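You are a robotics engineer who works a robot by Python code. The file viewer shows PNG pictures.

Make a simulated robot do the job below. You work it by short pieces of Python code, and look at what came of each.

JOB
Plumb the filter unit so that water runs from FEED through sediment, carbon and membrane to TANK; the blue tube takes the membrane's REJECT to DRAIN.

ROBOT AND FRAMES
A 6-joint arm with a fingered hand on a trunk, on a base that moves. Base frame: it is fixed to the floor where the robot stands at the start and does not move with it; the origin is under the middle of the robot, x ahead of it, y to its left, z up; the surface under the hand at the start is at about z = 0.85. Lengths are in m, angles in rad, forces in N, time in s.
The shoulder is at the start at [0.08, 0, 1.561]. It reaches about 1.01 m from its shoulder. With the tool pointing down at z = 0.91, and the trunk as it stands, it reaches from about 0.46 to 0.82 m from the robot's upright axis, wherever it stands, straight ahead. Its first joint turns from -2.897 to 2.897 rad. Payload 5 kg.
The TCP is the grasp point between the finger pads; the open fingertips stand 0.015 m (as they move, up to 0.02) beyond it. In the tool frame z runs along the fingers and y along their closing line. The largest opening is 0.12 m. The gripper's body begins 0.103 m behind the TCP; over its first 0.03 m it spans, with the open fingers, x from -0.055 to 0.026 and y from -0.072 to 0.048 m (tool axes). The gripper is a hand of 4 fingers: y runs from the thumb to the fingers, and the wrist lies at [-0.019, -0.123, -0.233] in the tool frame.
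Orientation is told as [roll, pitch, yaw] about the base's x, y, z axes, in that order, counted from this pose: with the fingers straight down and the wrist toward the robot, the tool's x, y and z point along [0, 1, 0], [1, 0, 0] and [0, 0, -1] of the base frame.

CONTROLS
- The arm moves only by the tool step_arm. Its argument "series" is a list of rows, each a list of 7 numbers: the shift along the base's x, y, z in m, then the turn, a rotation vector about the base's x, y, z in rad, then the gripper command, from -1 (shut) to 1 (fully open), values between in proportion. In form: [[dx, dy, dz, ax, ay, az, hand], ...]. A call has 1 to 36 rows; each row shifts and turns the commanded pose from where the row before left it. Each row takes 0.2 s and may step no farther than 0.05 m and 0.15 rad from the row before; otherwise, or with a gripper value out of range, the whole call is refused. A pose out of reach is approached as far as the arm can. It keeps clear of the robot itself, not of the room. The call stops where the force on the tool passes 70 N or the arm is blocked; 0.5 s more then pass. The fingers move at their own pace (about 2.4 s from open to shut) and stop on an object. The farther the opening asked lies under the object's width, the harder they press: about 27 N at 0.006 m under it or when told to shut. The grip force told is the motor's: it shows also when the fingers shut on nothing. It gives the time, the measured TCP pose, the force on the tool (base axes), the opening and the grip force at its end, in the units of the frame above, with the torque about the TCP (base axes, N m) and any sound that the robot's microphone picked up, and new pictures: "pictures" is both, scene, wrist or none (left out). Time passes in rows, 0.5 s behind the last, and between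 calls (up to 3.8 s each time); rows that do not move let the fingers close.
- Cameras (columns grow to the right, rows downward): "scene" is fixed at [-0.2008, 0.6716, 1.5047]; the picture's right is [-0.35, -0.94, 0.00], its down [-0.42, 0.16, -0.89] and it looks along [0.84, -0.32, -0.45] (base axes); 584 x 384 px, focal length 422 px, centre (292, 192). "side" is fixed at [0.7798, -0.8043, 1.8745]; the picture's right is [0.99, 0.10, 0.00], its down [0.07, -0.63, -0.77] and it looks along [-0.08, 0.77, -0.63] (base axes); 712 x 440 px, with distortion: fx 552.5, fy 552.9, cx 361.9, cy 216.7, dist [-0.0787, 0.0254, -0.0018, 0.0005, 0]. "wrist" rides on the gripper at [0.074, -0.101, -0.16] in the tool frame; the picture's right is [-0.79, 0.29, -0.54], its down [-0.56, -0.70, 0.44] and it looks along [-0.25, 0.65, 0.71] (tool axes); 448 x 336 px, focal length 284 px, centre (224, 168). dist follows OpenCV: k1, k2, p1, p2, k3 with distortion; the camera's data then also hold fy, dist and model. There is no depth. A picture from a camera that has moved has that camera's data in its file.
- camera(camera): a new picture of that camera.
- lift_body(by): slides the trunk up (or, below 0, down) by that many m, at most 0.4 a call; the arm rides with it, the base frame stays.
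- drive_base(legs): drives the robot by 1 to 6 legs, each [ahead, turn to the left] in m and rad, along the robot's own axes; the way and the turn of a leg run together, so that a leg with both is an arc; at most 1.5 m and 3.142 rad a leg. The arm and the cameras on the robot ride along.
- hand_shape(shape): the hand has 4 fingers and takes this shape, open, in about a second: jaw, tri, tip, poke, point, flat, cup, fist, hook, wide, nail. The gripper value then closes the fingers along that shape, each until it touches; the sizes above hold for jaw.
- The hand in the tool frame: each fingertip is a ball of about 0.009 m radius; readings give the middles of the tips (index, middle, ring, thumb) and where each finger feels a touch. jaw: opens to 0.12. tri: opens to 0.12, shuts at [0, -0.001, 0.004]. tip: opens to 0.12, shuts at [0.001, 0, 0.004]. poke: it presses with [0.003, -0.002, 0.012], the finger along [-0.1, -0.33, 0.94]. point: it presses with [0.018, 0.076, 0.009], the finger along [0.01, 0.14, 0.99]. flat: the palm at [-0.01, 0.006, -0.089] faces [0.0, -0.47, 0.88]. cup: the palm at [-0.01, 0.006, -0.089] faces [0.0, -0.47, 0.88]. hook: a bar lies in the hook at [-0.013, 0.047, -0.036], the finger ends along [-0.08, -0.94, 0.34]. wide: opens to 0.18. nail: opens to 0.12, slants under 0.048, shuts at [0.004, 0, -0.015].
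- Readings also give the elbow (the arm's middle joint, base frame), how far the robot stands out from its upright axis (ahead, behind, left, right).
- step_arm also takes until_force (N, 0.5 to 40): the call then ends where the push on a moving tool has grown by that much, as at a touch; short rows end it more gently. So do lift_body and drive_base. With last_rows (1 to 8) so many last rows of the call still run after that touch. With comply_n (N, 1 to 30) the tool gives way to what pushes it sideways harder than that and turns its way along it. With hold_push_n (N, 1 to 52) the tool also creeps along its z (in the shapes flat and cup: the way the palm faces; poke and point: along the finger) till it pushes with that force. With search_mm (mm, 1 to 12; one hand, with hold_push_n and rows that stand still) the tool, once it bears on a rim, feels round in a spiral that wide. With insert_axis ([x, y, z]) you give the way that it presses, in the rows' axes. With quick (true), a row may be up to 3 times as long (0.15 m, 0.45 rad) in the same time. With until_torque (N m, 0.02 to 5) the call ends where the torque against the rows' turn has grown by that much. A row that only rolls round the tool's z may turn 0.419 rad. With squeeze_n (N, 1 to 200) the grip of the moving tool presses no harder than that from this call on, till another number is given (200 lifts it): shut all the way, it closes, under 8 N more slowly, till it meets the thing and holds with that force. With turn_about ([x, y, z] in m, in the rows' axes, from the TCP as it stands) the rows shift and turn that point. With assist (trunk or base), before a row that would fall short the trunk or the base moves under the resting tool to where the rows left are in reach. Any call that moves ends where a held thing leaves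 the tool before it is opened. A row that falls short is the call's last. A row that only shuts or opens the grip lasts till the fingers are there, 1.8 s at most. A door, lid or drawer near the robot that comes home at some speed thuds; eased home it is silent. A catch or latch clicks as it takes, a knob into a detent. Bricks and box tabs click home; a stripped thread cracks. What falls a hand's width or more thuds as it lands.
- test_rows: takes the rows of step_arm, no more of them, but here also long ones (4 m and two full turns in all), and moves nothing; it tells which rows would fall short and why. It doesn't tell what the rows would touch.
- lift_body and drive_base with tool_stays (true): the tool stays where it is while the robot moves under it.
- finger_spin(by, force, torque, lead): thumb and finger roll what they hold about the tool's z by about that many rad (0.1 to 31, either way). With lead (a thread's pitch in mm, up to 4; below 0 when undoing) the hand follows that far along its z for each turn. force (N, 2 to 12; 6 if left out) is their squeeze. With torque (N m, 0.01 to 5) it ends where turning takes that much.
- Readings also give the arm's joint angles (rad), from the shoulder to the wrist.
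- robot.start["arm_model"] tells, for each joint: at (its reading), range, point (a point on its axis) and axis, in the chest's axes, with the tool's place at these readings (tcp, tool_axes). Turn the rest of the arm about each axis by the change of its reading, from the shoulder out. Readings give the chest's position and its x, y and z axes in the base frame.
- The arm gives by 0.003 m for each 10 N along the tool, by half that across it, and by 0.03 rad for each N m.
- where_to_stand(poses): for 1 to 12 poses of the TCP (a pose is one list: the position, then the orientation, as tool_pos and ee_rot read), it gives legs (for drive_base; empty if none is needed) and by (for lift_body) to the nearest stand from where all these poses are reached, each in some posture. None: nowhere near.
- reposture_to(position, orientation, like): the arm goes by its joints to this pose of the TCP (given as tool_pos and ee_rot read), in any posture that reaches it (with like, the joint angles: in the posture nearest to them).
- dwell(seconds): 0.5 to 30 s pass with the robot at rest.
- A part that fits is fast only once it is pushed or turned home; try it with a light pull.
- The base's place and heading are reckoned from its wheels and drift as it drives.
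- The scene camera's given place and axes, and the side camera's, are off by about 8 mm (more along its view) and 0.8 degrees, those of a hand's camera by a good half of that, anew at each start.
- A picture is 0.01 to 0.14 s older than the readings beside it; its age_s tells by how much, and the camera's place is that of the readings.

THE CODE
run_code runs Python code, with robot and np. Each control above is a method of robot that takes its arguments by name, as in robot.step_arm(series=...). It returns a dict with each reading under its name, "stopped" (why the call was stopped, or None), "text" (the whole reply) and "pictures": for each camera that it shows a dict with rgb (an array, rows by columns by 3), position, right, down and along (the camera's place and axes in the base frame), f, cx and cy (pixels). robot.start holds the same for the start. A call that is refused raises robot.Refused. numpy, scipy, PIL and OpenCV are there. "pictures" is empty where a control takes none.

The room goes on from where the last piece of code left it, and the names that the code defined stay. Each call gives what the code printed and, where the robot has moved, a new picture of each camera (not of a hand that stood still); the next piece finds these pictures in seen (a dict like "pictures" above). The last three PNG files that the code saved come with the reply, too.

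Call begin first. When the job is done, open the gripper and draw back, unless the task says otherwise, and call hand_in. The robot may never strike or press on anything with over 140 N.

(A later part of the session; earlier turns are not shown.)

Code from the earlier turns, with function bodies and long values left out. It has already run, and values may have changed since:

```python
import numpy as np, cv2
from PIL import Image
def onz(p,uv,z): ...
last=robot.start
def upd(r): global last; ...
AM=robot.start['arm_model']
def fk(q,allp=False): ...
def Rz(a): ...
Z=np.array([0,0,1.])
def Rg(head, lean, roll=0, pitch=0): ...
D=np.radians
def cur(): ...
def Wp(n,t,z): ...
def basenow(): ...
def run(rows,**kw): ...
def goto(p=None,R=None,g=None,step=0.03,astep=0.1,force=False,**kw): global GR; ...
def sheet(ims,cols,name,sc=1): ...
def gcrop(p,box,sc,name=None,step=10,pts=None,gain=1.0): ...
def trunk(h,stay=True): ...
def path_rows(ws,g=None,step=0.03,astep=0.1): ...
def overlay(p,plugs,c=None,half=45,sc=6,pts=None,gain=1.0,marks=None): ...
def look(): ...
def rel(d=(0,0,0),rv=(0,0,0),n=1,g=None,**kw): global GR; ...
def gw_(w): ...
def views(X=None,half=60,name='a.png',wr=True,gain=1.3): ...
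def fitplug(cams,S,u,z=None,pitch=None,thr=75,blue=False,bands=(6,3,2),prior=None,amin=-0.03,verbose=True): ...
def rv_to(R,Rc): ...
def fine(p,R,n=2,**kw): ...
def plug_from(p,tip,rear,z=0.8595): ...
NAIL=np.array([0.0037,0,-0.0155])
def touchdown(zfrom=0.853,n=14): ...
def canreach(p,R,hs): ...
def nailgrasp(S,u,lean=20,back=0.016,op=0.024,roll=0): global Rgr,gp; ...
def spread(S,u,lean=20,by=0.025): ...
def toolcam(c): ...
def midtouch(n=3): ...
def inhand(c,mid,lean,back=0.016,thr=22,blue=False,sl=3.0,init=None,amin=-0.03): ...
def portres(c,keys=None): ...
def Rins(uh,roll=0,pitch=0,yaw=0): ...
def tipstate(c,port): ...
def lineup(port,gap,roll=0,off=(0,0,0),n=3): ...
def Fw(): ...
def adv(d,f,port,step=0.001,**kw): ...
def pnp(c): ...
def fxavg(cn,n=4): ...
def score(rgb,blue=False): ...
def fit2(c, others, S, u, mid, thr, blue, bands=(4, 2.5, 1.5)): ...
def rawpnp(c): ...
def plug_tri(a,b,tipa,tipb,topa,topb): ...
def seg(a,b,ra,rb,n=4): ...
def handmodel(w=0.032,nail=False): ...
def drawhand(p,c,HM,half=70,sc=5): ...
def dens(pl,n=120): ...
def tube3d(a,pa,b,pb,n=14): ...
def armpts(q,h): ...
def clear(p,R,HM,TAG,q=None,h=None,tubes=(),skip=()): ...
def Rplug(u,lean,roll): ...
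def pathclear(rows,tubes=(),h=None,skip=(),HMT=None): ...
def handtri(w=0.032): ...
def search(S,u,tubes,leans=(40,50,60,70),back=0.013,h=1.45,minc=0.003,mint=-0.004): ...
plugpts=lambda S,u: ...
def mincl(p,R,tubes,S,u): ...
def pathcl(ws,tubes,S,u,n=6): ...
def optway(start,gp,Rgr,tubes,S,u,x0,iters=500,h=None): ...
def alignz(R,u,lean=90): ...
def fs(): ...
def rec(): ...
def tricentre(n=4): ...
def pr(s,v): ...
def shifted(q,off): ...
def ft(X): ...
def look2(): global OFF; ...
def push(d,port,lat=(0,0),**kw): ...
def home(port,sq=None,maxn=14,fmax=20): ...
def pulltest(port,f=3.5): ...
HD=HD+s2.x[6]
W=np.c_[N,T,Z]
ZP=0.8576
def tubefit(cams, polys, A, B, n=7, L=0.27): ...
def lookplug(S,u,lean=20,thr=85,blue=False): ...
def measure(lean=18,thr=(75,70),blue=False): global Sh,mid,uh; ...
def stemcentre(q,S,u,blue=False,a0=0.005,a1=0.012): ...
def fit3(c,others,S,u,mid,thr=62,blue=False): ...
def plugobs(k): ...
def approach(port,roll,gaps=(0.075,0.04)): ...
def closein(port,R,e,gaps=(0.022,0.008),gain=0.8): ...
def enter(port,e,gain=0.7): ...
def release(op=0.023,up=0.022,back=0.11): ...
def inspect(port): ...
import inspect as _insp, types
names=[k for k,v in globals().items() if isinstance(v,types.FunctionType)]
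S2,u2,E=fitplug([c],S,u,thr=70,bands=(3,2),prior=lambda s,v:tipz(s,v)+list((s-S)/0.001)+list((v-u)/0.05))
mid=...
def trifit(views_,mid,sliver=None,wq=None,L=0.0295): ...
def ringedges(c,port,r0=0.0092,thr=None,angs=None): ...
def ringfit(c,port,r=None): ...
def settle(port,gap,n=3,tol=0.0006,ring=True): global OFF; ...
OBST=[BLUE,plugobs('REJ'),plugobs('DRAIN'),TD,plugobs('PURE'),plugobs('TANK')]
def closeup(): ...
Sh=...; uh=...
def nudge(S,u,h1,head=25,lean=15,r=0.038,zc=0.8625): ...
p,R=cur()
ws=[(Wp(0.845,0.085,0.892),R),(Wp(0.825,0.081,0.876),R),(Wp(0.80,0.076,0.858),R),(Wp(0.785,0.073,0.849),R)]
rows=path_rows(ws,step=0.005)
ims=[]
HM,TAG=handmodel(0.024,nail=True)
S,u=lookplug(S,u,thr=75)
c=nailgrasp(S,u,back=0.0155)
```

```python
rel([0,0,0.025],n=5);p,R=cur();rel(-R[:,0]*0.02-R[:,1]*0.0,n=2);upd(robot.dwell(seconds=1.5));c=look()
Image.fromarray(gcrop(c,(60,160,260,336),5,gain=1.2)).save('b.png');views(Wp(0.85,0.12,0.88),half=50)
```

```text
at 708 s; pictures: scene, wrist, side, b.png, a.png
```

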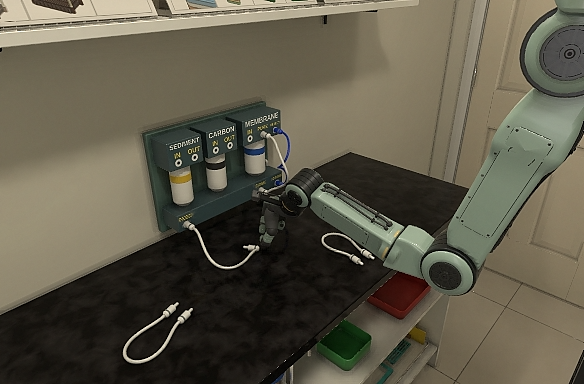

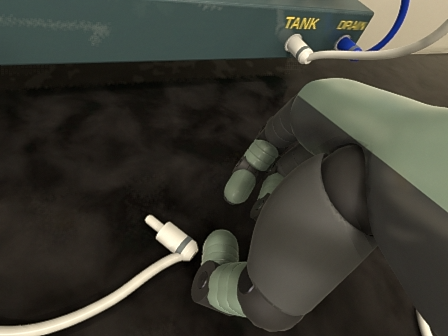

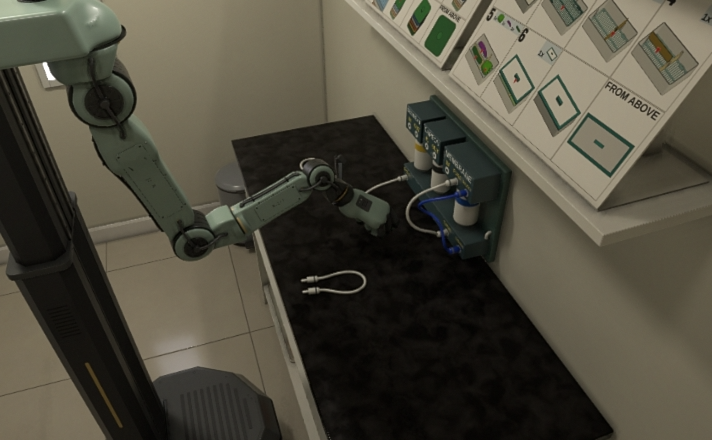

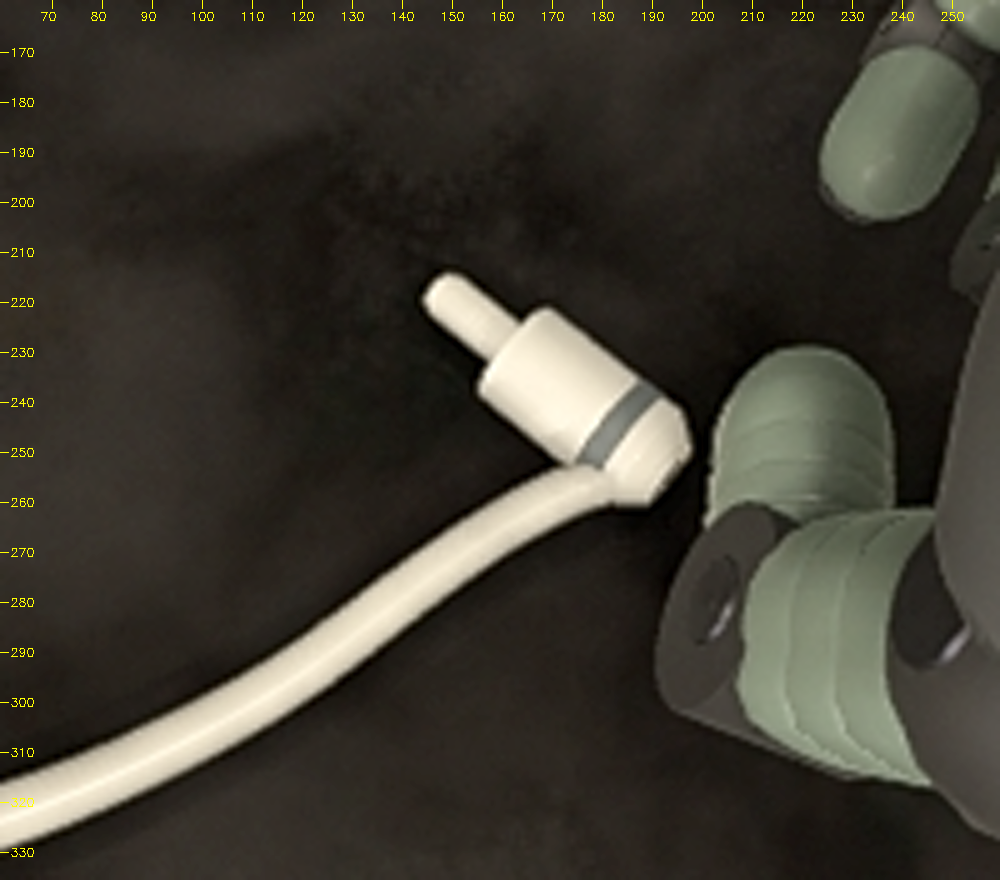

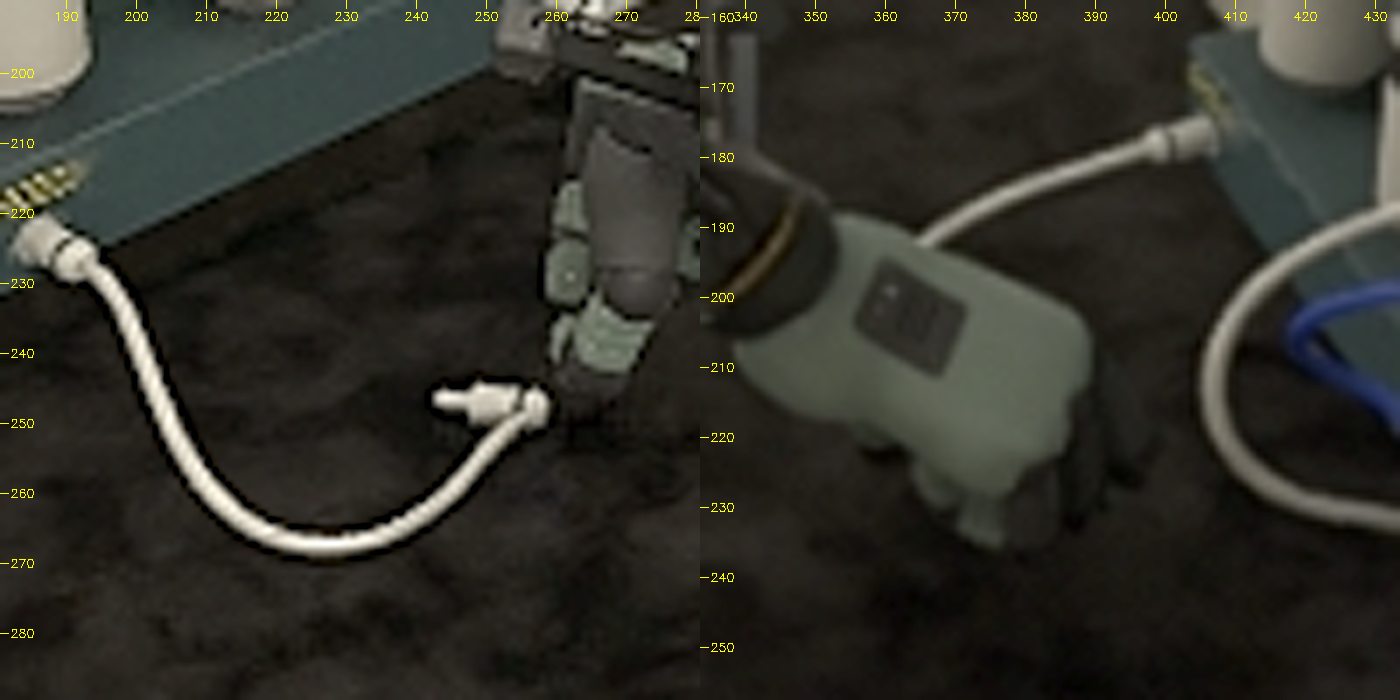

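```python
S,u=plug_from(c,(146,216.5),(194,255),z=ZP)
S,u,E=fitplug([c],S,u,z=ZP,pitch=0,thr=85,bands=(4,2,1.5))
TA=dens(np.array([onz(c,uv,z) for uv,z in [((178,255),ZP),((160,263),0.856),((140,279),0.8545),((110,300),0.8535),((85,313),0.8535),((60,323),0.8535),((20,331),0.8535)]]),40)
lf=np.cross(Z,u);print(np.round(np.c_[(TA-S)@u,(TA-S)@lf][::4],4))
Image.fromarray(overlay(c,[(S,u)],pts=E[0],half=45,sc=7,gain=1.2)).save('a.png')
hd=np.arctan2(u[1],u[0])
for bk in (0.0155,0.01,0.006,0.003,0.0):
    print(bk,[round(clear(S-bk*u-Rg(hd+D(dh),D(20))@NAIL,Rg(hd+D(dh),D(20)),HM,TAG,None,None,[TA],skip=('table',))[1][0],4) for dh in (0,-10,-20,-30)])
```

```text
fit n [229] rms 0.24 S [0.8197 0.0879 0.8577] head 31.2 pitch 0.0
[[-0.0203  0.0071]
 [-0.0158  0.0156]
 [-0.0131  0.0247]
 [-0.0112  0.0341]
 [-0.0087  0.0435]
 [-0.0063  0.0528]
 [-0.0025  0.0618]
 [ 0.0018  0.0704]
 [ 0.0069  0.0786]
 [ 0.0133  0.0859]]
0.0155 [np.float64(-0.0106), np.float64(-0.0112), np.float64(-0.0084), np.float64(-0.0051)]
0.01 [np.float64(-0.011), np.float64(-0.0096), np.float64(-0.0033), np.float64(0.0003)]
0.006 [np.float64(-0.0106), np.float64(-0.007), np.float64(0.0003), np.float64(0.0041)]
0.003 [np.float64(-0.0101), np.float64(-0.0045), np.float64(0.0031), np.float64(0.0071)]
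0.0 [np.float64(-0.0086), np.float64(-0.0019), np.float64(0.0059), np.float64(0.0096)]
at 708 s; pictures: a.png
```

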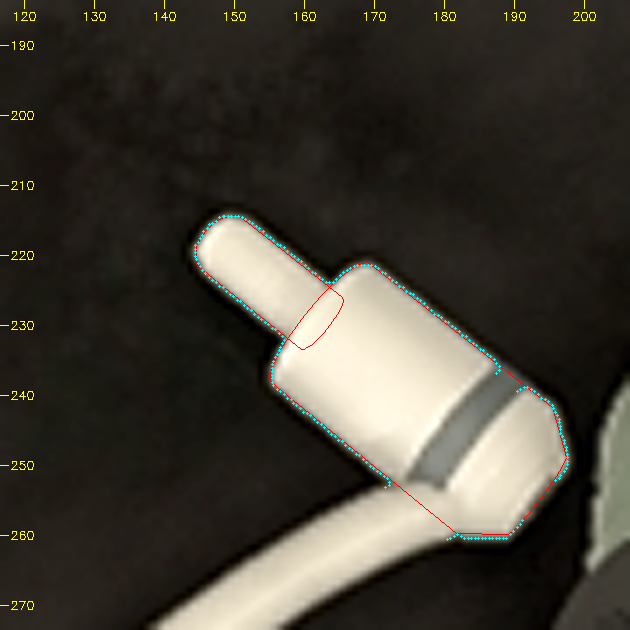

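```python
HM,TAG=handmodel(0.03,nail=True)
R=Rg(hd-D(28),D(20));gp=S-0.005*u-R@(NAIL+[0,-0.001,0])
print(clear(gp,R,HM,TAG,None,None,[TA],skip=('table',)),canreach(gp,R,[1.42,1.46]))
goto(gp+[0,0,0.03],R,g=gw_(0.03));upd(robot.dwell(seconds=0.5));c=look()
S2,u2,E=fitplug([c],S,u,z=ZP,pitch=0,thr=80,bands=(4,2))
Image.fromarray(overlay(c,[(S2,u2)],pts=E[0],half=50,sc=6,gain=1.2)).save('a.png')
if np.linalg.norm(S2-S)<0.003 and len(E[0])>120:
    gp=S2-0.005*u2-R@(NAIL+[0,-0.001,0])
    fine(gp+[0,0,0.018],R,n=3,until_force=3);c=look();e=gp-c['tp'];e[2]=0
    if np.linalg.norm(e)>0.0008: rel(e)
    rel([0,0,-0.022],n=16,until_force=2.5);c=look();print('err',(c['tp']-gp)@W,last.get('touch'))
    Image.fromarray(overlay(c,[(S2,u2)],half=50,sc=6,gain=1.2)).save('b.png')
```

```text
Traceback (most recent call last):
  File "code146", line 3, in <module>
    print(clear(gp,R,HM,TAG,None,None,[TA],skip=('table',)),canreach(gp,R,[1.42,1.46]))
                                                            ~~~~~~~~^^^^^^^^^^^^^^^^^^
  File "code43", line 3, in canreach
    return [(h,None if ik(p,R,basenow()[0],h) is None else round(margin(ik(p,R,basenow()[0],h)),2)) for h in hs]
                       ~~^^^^^^^^^^^^^^^^^^^^
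  File "code5", line 23, in ik
    _,Rn=fk(q)
         ~~^^^
  File "code4", line 14, in fk
    return R@TCP0+t,R@TA
                    ~^~~
ValueError: matmul: Input operand 1 has a mismatch in its core dimension 0, with gufunc signature (n?,k),(k,m?)->(n?,m?) (size 40 is different from 3)
at 708 s; pictures: none, as the robot has not moved
```

```python
TUBA=TA
am=robot.start['arm_model'];ta=np.array(am['tool_axes'])
b,h0=basenow()
for cand in (ta,ta.T):
    TA=cand;pp,RR=fk(np.array(last['joint angles']))
    err=np.linalg.norm(rv_to(Rz(b[2])@RR,cur()[1]));print(err)
    if err<0.03: good=cand
TA=good
used=set()
for k in names:
    f=globals()[k]
    if hasattr(f,'__code__') and f.__code__.co_filename.startswith('code'):
        def rec_(co):
            used.update(co.co_names)
            for x_ in co.co_consts:
                if hasattr(x_,'co_names'): rec_(x_)
        rec_(f.__code__)
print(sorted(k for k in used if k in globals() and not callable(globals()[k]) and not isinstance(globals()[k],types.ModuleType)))
```

```text
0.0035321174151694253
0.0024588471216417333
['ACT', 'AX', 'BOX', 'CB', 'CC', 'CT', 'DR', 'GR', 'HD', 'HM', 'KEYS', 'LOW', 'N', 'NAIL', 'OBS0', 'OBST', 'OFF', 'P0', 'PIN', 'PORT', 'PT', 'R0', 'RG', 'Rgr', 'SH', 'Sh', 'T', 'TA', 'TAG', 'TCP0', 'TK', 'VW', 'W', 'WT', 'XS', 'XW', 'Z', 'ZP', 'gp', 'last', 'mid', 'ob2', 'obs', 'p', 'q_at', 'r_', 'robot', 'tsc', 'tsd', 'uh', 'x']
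at 708 s; pictures: none, as the robot has not moved
```

```python
import linecache
src=[l for l in linecache.getlines('code4') if 'TA' in l];print(src)
```

```text
["TCP0=np.array(AM['tcp']);TA=np.array(AM['tool_axes']).T\n", '    if allp: return R@TCP0+t,R@TA,np.array(pts)\n', '    return R@TCP0+t,R@TA\n', 'WT=TA.T@(PT[5]-TCP0)\n', "print('wrist in tool',WT,'last axis',TA.T@AX[6])\n"]
at 708 s; pictures: none, as the robot has not moved
```

```python
TA=np.array(AM['tool_axes']).T
R=Rg(hd-D(28),D(20));gp=S-0.005*u-R@(NAIL+[0,-0.001,0])
print(clear(gp,R,HM,TAG,None,None,[TUBA],skip=('table',)),canreach(gp,R,[1.42,1.46]))
goto(gp+[0,0,0.03],R,g=gw_(0.03));upd(robot.dwell(seconds=0.5));c=look()
S2,u2,E=fitplug([c],S,u,z=ZP,pitch=0,thr=80,bands=(4,2))
Image.fromarray(overlay(c,[(S2,u2)],pts=E[0],half=50,sc=6,gain=1.2)).save('a.png')
if np.linalg.norm(S2-S)<0.003 and len(E[0])>120:
    gp=S2-0.005*u2-R@(NAIL+[0,-0.001,0])
    fine(gp+[0,0,0.018],R,n=3,until_force=3);c=look();e=gp-c['tp'];e[2]=0
    if np.linalg.norm(e)>0.0008: rel(e)
    rel([0,0,-0.022],n=16,until_force=2.5);c=look();print('err',(c['tp']-gp)@W,last.get('touch'))
    Image.fromarray(overlay(c,[(S2,u2)],half=50,sc=6,gain=1.2)).save('b.png')
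```

```text
((np.float64(0.10406239434972667), 'bottles:cam'), (np.float64(0.0050095350933150136), np.str_('th'))) [(1.42, np.float64(0.42)), (1.46, np.float64(0.51))]
  err [0.0006 0.0018 0.0021] 0.007
fit n [195] rms 0.28 S [0.8186 0.0883 0.8576] head 31.0 pitch -0.0
STOPPED stopped in row 13: the force on the tool changed by as much as was asked; the commanded pose now lies on the row's line, as far along as the tool got
err [-0.0012  0.0006  0.0033] [None, None, None, [-0.0017, -0.0207, -0.0061]]
at 715 s; pictures: scene, wrist, side, a.png, b.png
```

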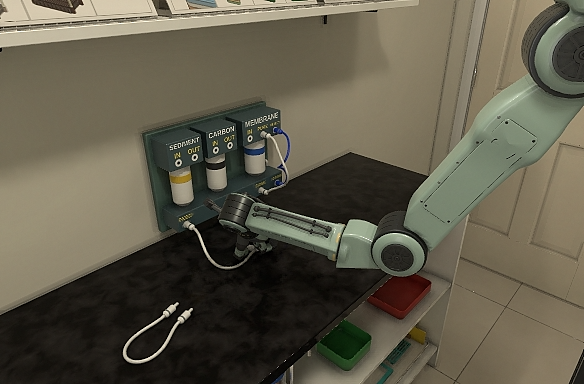

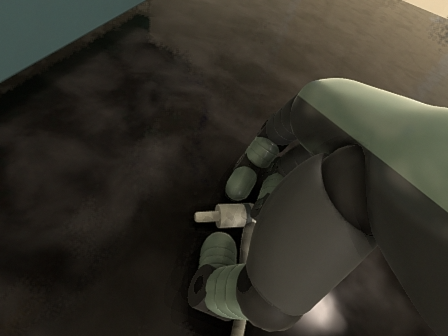

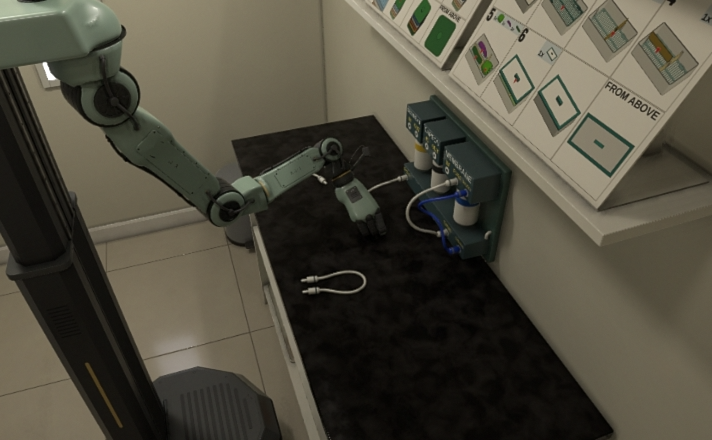

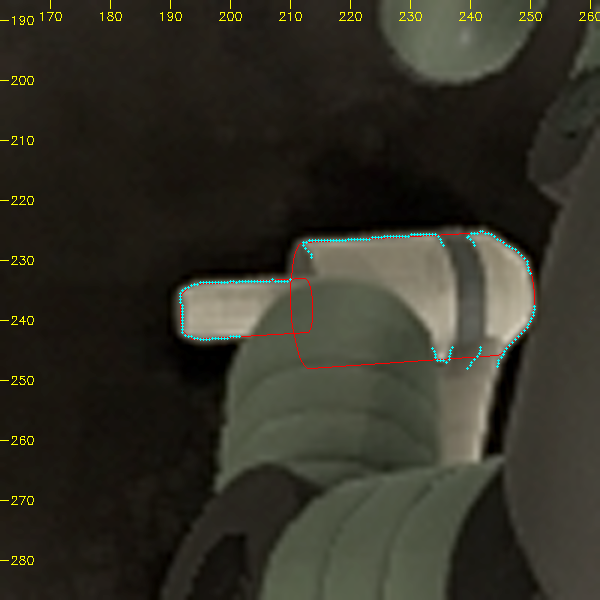

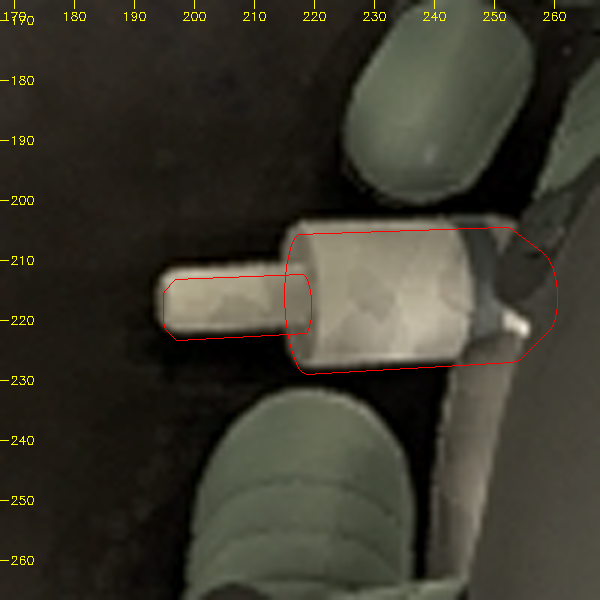

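```python
rel(n=4,g=-1,squeeze_n=5,hold_push_n=2);fs();ims=[look()]
rel([0,0,0.005],n=3);rel(n=3,squeeze_n=12);fs();ims.append(look())
p,R=cur();print(p@W)
Rn=Rg(HD+D(-10),D(20));pn=Wp(0.858,0.075,p[2]);print(canreach(pn,Rn,[1.42]),clear(pn,Rn,HM,TAG,None,None,OBST,skip=('table',)))
rows=path_rows([(pn,Rn)],step=0.005,astep=0.04)
if pathclear(rows,OBST,skip=('table',)): run(rows);upd(robot.dwell(seconds=0.5));fs()
ims.append(look())
sheet([overlay(x,[],c=(225,225),half=60,sc=4,gain=1.4) for x in ims],3,'b.png');views(Wp(0.85,0.12,0.88),half=50)
```

```text
gf 5.2 w 0.0096 idx [0.0051, 0.012, -0.0155] mid [-0.0116, -0.0049, -0.0662] th [0.0033, -0.0183, -0.017] touch [[0.003, 0.005, -0.0148], None, None, [0.0035, -0.0096, -0.012]] F [-0.4  0.2  2.5]
   gf 5.6 w 0.008 idx [0.0045, 0.0107, -0.014] mid [-0.0108, -0.0031, -0.0671] th [0.0033, -0.0183, -0.017] touch [[0.0027, 0.005, -0.0143], None, None, [0.0044, -0.0103, -0.0141]] F [ 0.  -0.1 -0.3]
[0.8157 0.0849 0.8486]
[(1.42, np.float64(0.38))] ((np.float64(0.03838770995369258), 'bottles:cam'), (np.float64(0.07243262070476043), np.str_('th')))
  rows 9 env 0.038 bottles:cam@8 tube 0.072 th@8 margin 0.38 [-0.36  0.6   0.95 -0.72 -1.63  2.21]
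   gf 5.6 w 0.0077 idx [0.0045, 0.0107, -0.014] mid [-0.0108, -0.0031, -0.0671] th [0.0032, -0.018, -0.0156] touch [[0.0028, 0.0055, -0.014], None, None, [0.0041, -0.0103, -0.0142]] F [ 0.   0.2 -0.3]
at 723 s; pictures: scene, wrist, side, b.png, a.png
```

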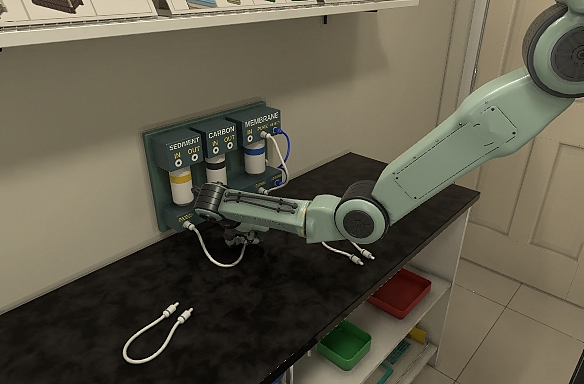

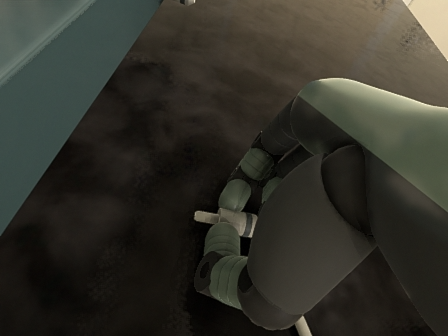

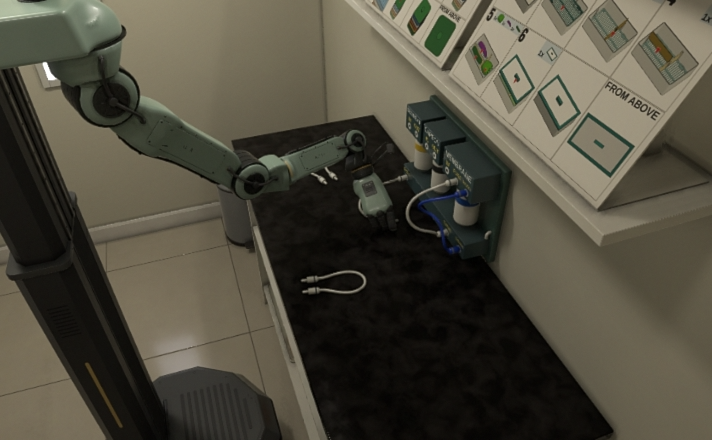

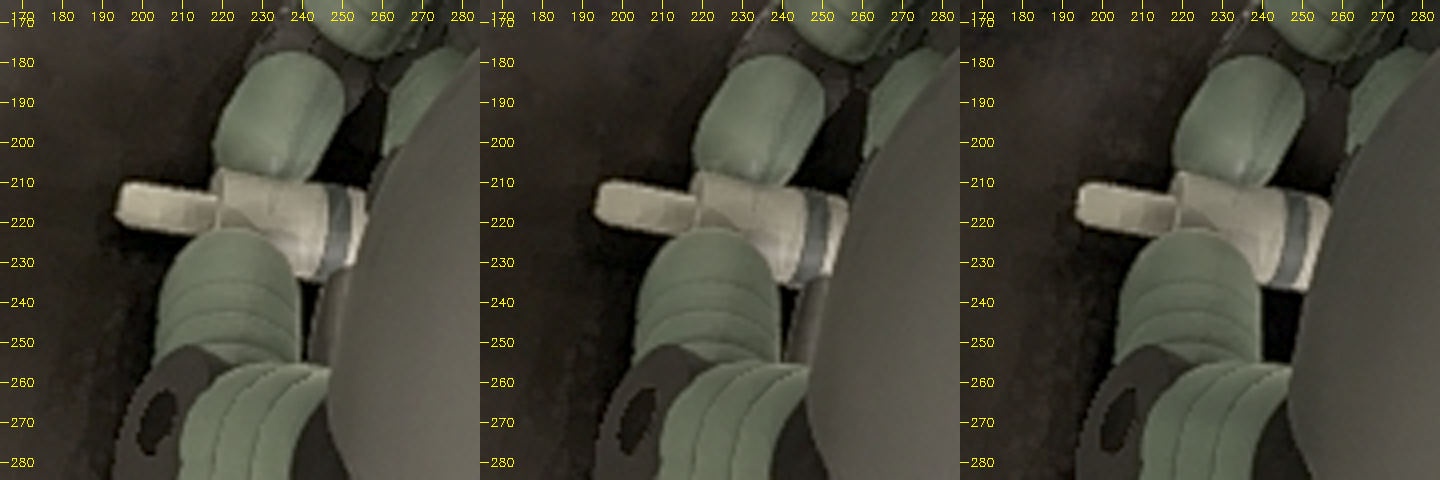

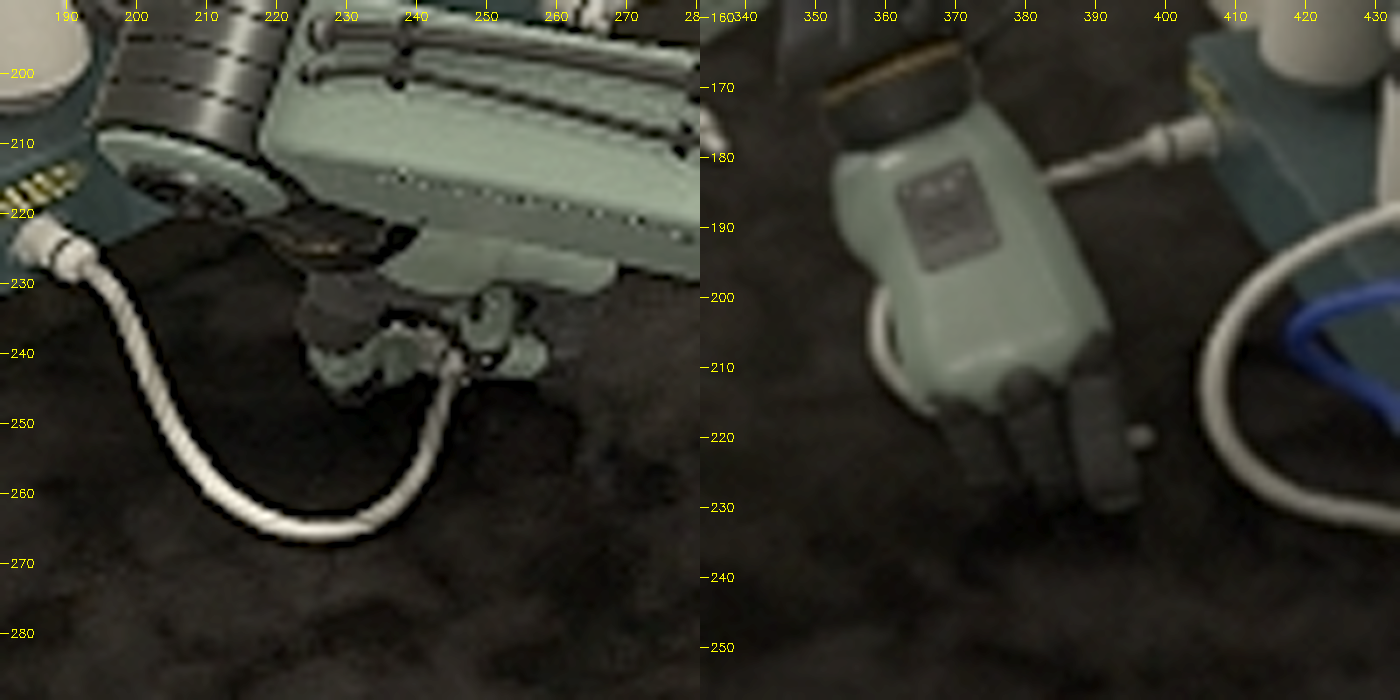

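```python
p,R=cur();Rn=Rg(HD+D(-19),D(20));pn=Wp(0.852,0.072,p[2])
rows=path_rows([(pn,Rn)],step=0.005,astep=0.04)
if pathclear(rows,OBST,skip=('table',)): run(rows)
rel([0,0,-0.008],n=8,until_force=2);print(last['tool_pos'])
rel(n=2,g=gw_(0.025));rel([0,0,0.002]);upd(robot.dwell(seconds=1.5));c=look();fs()
S,u=plug_from(c,(193,216),(258,224),z=ZP)
S,u,E=fitplug([c],S,u,z=ZP,pitch=0,thr=70,bands=(6,3,2),amin=-0.014)
Image.fromarray(overlay(c,[(S,u)],pts=E[0],half=50,sc=6,gain=1.2)).save('a.png')
```

```text
rows 4 env 0.028 bottles:cam@3 tube 0.072 th@2 margin 0.32 [-0.36  0.67  0.82 -0.7  -1.69  2.37]
STOPPED stopped in row 7: the force on the tool changed by as much as was asked; the commanded pose now lies on the row's line, as far along as the tool got
[0.7433, 0.4216, 0.8433]
   gf 0.2 w 0.027 idx [0.0039, 0.0219, -0.0146] mid [-0.0116, -0.0048, -0.0561] th [0.0028, -0.0232, -0.0161] touch [None, None, None, None] F [-0.  -0.1 -0.1]
fit n [180] rms 0.26 S [0.8566 0.0739 0.8576] head -6.4 pitch -0.0
at 729 s; pictures: scene, wrist, side, a.png
```

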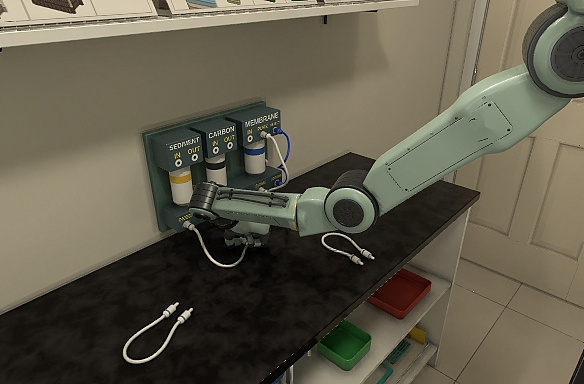

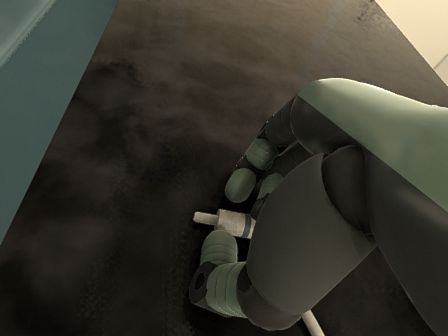

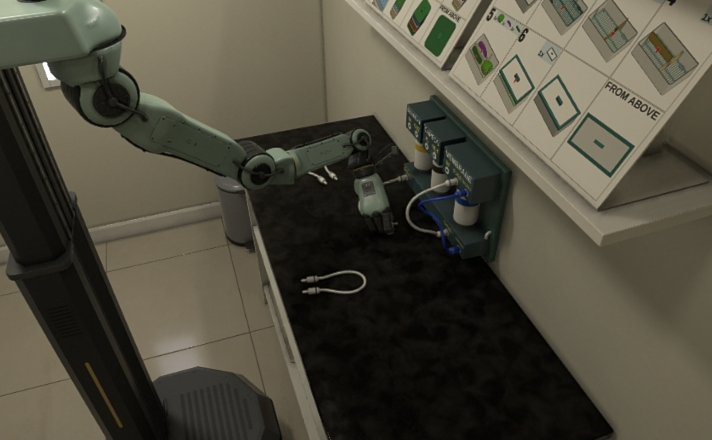

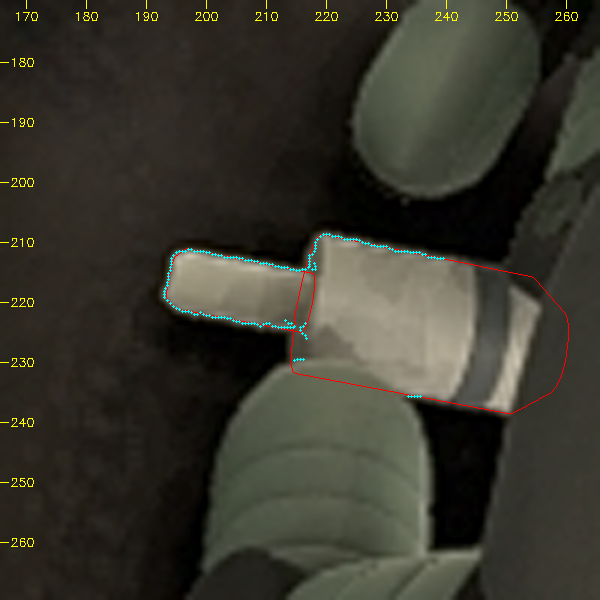

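```python
HM,TAG=handmodel(0.024,nail=True)
hd=np.arctan2(u[1],u[0]);Rgr=Rg(hd,D(20));gp=S-0.0155*u-Rgr@(NAIL+[0,-0.001,0])
tg=gp.copy();tg[2]=cur()[0][2]+0.001
fine(tg,Rgr,n=8,until_force=3);upd(robot.dwell(seconds=0.5));c=look()
S2,u2,E=fitplug([c],S,u,z=ZP,pitch=0,thr=70,bands=(5,3,2),amin=-0.02)
print('in tool',c['tR'].T@(S2-0.0155*u2-c['tp']),c['tR'].T@u2)
Image.fromarray(overlay(c,[(S2,u2)],pts=E[0],half=50,sc=6,gain=1.2)).save('a.png')
```

```text
fit n [211] rms 0.18 S [0.857  0.0737 0.8576] head -5.6 pitch 0.0
in tool [ 0.0017  0.0001 -0.0092] [ 0.9401 -0.0129  0.3407]
at 732 s; pictures: scene, wrist, side, a.png
```

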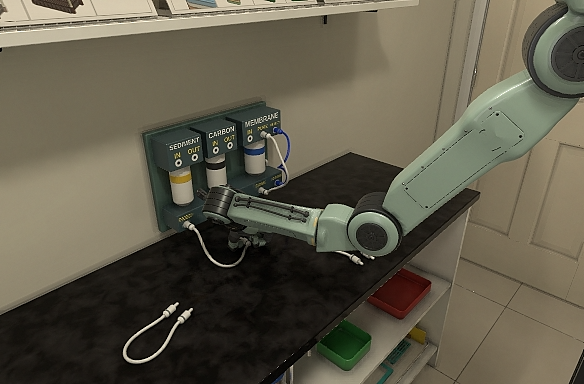

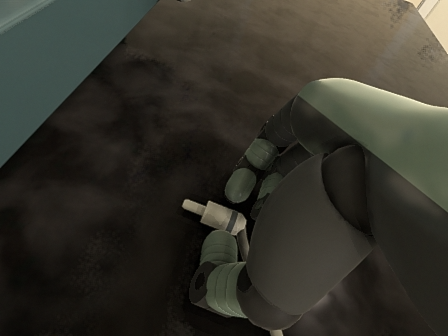

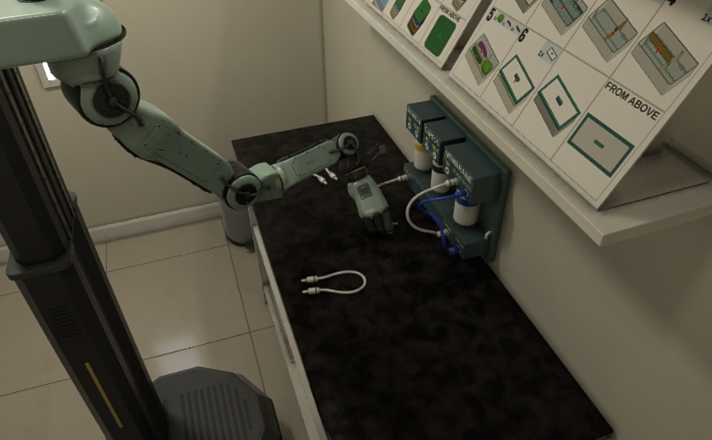

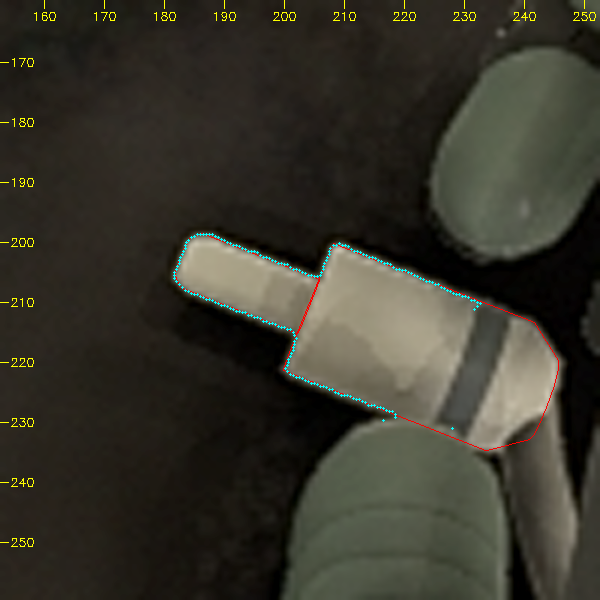

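```python
rel([0,0,-0.008],n=8,until_force=2.5);print(last['tool_pos'],last.get('touch'))
closeup()
```

```text
STOPPED stopped in row 7: the force on the tool changed by as much as was asked; the commanded pose now lies on the row's line, as far along as the tool got
[0.7343, 0.4223, 0.8443] [None, None, None, [-0.0029, -0.0242, -0.0063]]
   gf 4.7 w 0.0089 idx [0.0061, 0.0117, -0.0149] mid [-0.0119, -0.0021, -0.0668] th [0.003, -0.0172, -0.0172] touch [[0.0049, 0.0051, -0.0137], None, None, [0.0019, -0.0091, -0.0145]] F [-0.2 -0.1  2.8]
   gf 3.3 w 0.0084 idx [0.0046, 0.0126, -0.0138] mid [-0.0125, -0.0043, -0.0642] th [0.003, -0.0176, -0.0158] touch [[0.0042, 0.0051, -0.0128], None, None, [0.0033, -0.0086, -0.0135]] F [ 0.9 -0.2 -0.6]
   gf 6.2 w 0.0079 idx [0.0046, 0.0126, -0.0138] mid [-0.0112, -0.003, -0.0674] th [0.0028, -0.017, -0.0157] touch [[0.0052, 0.0047, -0.0128], None, None, [0.0037, -0.0092, -0.015]] F [-0.2  0.  -0.1]
   gf 11.7 w 0.0074 idx [0.0052, 0.0118, -0.015] mid [-0.0119, -0.003, -0.0693] th [0.0031, -0.016, -0.0166] touch [[0.0046, 0.0065, -0.0147], None, None, [0.0033, -0.0089, -0.0154]] F [ 0.3 -0.  -0.2]
at 740 s; pictures: scene, wrist, side, b.png
```

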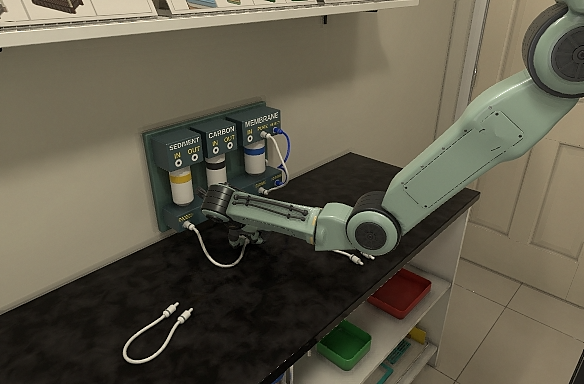

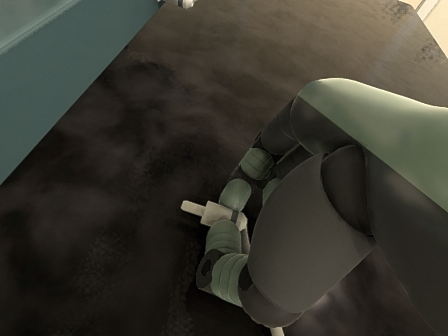

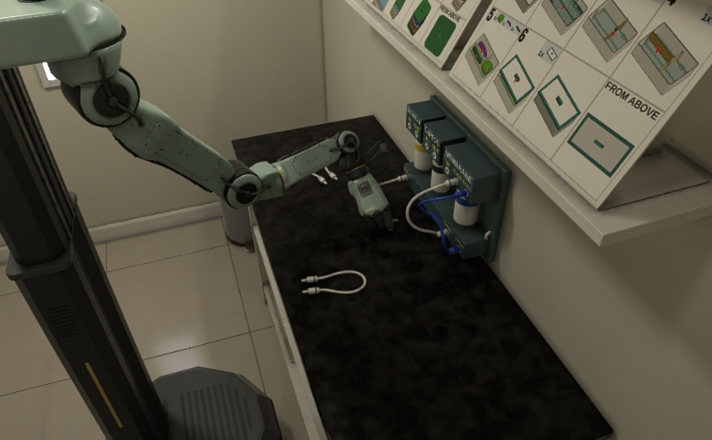

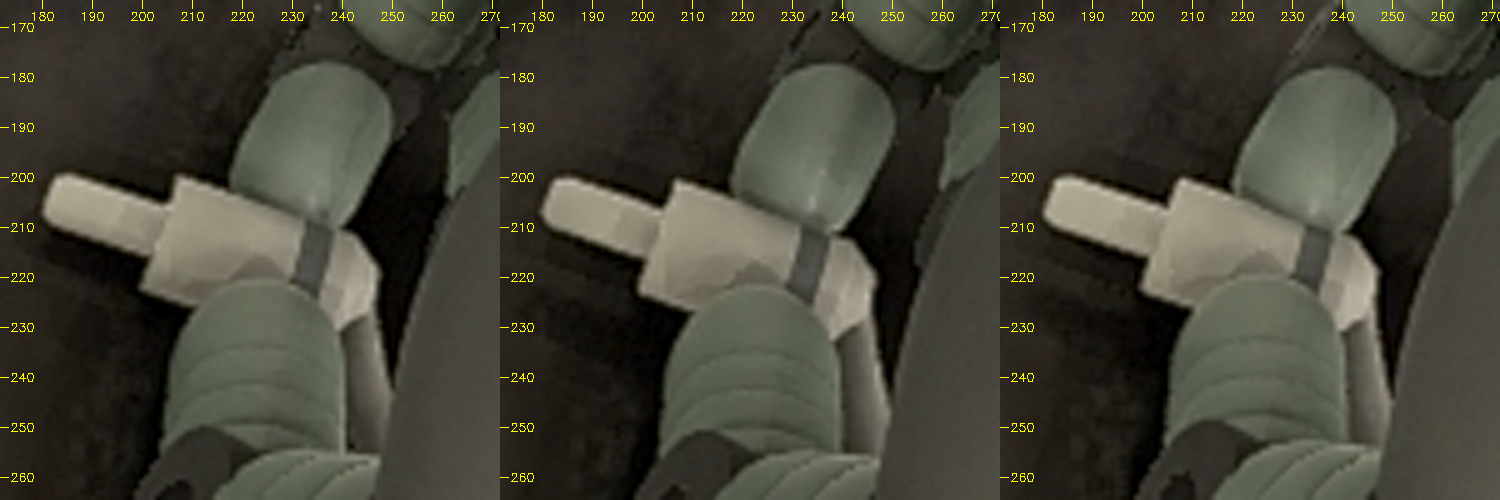

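```python
HM,TAG=handmodel(0.012,nail=True)
rows=path_rows([(0.845,0.09,0.95,-5,20)],step=0.01)
if pathclear(rows,OBST):
    run(rows);trunk(1.5);fs()
    rows=path_rows([(0.85,0.13,1.03,-8,20)],step=0.01)
    if pathclear(rows,OBST):
        run(rows);trunk(1.555)
        rows=path_rows([(0.85,0.18,1.09,-15,20)],step=0.01)
        if pathclear(rows,OBST):
            run(rows);fs();c,sd_=measure();Sh,uh=fit3(c,[sd_],Sh,uh,mid)
```

```text
rows 10 env 0.017 table:th@0 tube 0.080 th@6 margin 0.17 [-0.39  0.55  1.34 -0.75 -1.84  1.94]
   gf 12.6 w 0.0074 idx [0.0052, 0.0118, -0.015] mid [-0.0119, -0.003, -0.0693] th [0.0031, -0.016, -0.0166] touch [[0.004, 0.0062, -0.0138], None, None, [0.0031, -0.0092, -0.0149]] F [1.2 0.1 0.3]
  rows 10 env 0.047 heads:cam@3 tube 0.086 th@0 margin 0.14 [-0.45  0.63  1.19 -0.75 -1.87  2.06]
  rows 8 env 0.071 shelf:wrist@7 tube 0.128 th@0 margin 0.09 [-0.52  0.77  0.96 -0.72 -1.92  2.28]
   gf 12.1 w 0.0073 idx [0.0052, 0.0118, -0.015] mid [-0.0119, -0.003, -0.0693] th [0.0031, -0.016, -0.0166] touch [[0.0033, 0.005, -0.0142], None, None, [0.002, -0.0091, -0.015]] F [ 0.6 -0.3 -0.7]
  pnp ['COUT', 'CIN', 'SOUT', 'SIN'] ports off mm [ 0.8 -0.9 -0.2] sd [0.1 0.1 0.1] res [-0.13  0.16 -0.1  -0.4   0.01  0.16  0.14  0.05]
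in hand S [ 0.0179 -0.0037 -0.0091] lean 19.1 yaw -5.0 back 0.0152 n 227
in hand S [ 0.0176 -0.003  -0.008 ] lean 22.9 yaw -2.6 back 0.0153 n [227, 24] off mid [ 0.0003  0.0005 -0.0006]
   stem offset px -2.15 width 5.7 peak 118 bg 118 19
   stem offset px -1.00 width 5.6 peak 117 bg 114 50
in hand S [ 0.0188 -0.0059 -0.0128] lean 6.2 yaw -12.5 back 0.0156 off mid [ 0.0002  0.0007 -0.0002]
at 751 s; pictures: scene, wrist, side, a.png
```

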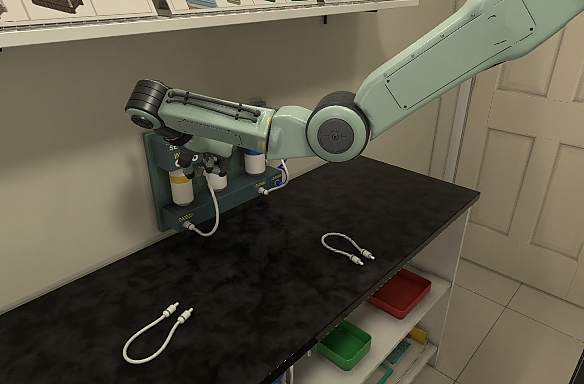

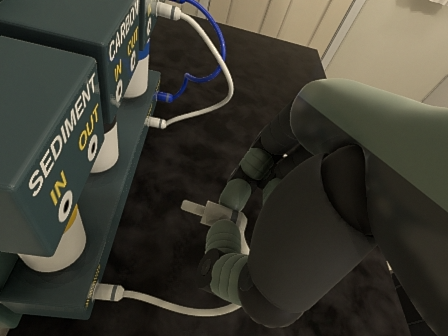

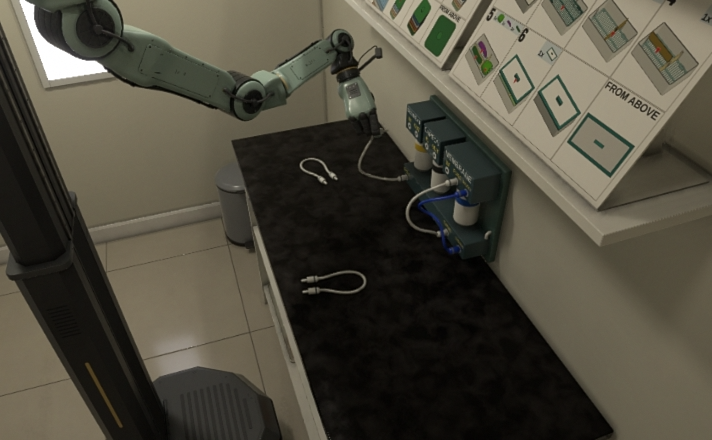

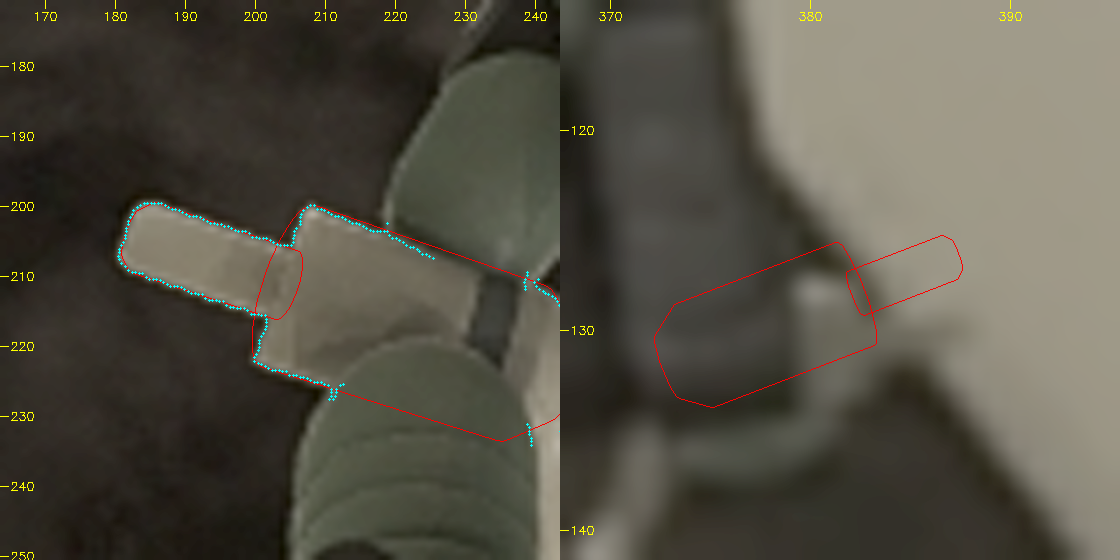

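```python
rows=path_rows([(0.835,0.165,1.06,-12,20)],step=0.01)
if pathclear(rows,OBST):
    run(rows);fs();c,sd_=measure();Sh,uh=fit3(c,[sd_],Sh,uh,mid)
```

```text
rows 4 env 0.077 shelf:wrist@0 tube 0.153 th@3 margin 0.09 [-0.51  0.67  1.06 -0.73 -1.88  2.23]
   gf 12.3 w 0.0076 idx [0.0053, 0.0118, -0.0141] mid [-0.0119, -0.003, -0.0693] th [0.0031, -0.016, -0.0166] touch [[0.0036, 0.0056, -0.0147], None, None, [0.0037, -0.0088, -0.0152]] F [1.  0.4 0.2]
  pnp ['COUT', 'CIN', 'SOUT'] ports off mm [-0.2  1.2 -0.8] sd [0.1 0.2 0.2] res [ 0.01 -0.01 -0.    0.02 -0.01 -0.02]
in hand S [ 0.0179 -0.0034 -0.0086] lean 18.9 yaw -4.0 back 0.0154 n 239
in hand S [ 0.0178 -0.0033 -0.0085] lean 19.2 yaw -3.8 back 0.0154 n [239, 20] off mid [ 0.0003  0.0007 -0.0006]
   stem offset px 0.35 width 2.7 peak 75 bg 19 22
   stem offset px 0.00 width 2.8 peak 76 bg 19 22
in hand S [ 0.0179 -0.003  -0.008 ] lean 21.7 yaw -2.7 back 0.0156 off mid [ 0.0002  0.0006 -0.0004]
at 754 s; pictures: scene, wrist, side, a.png
```

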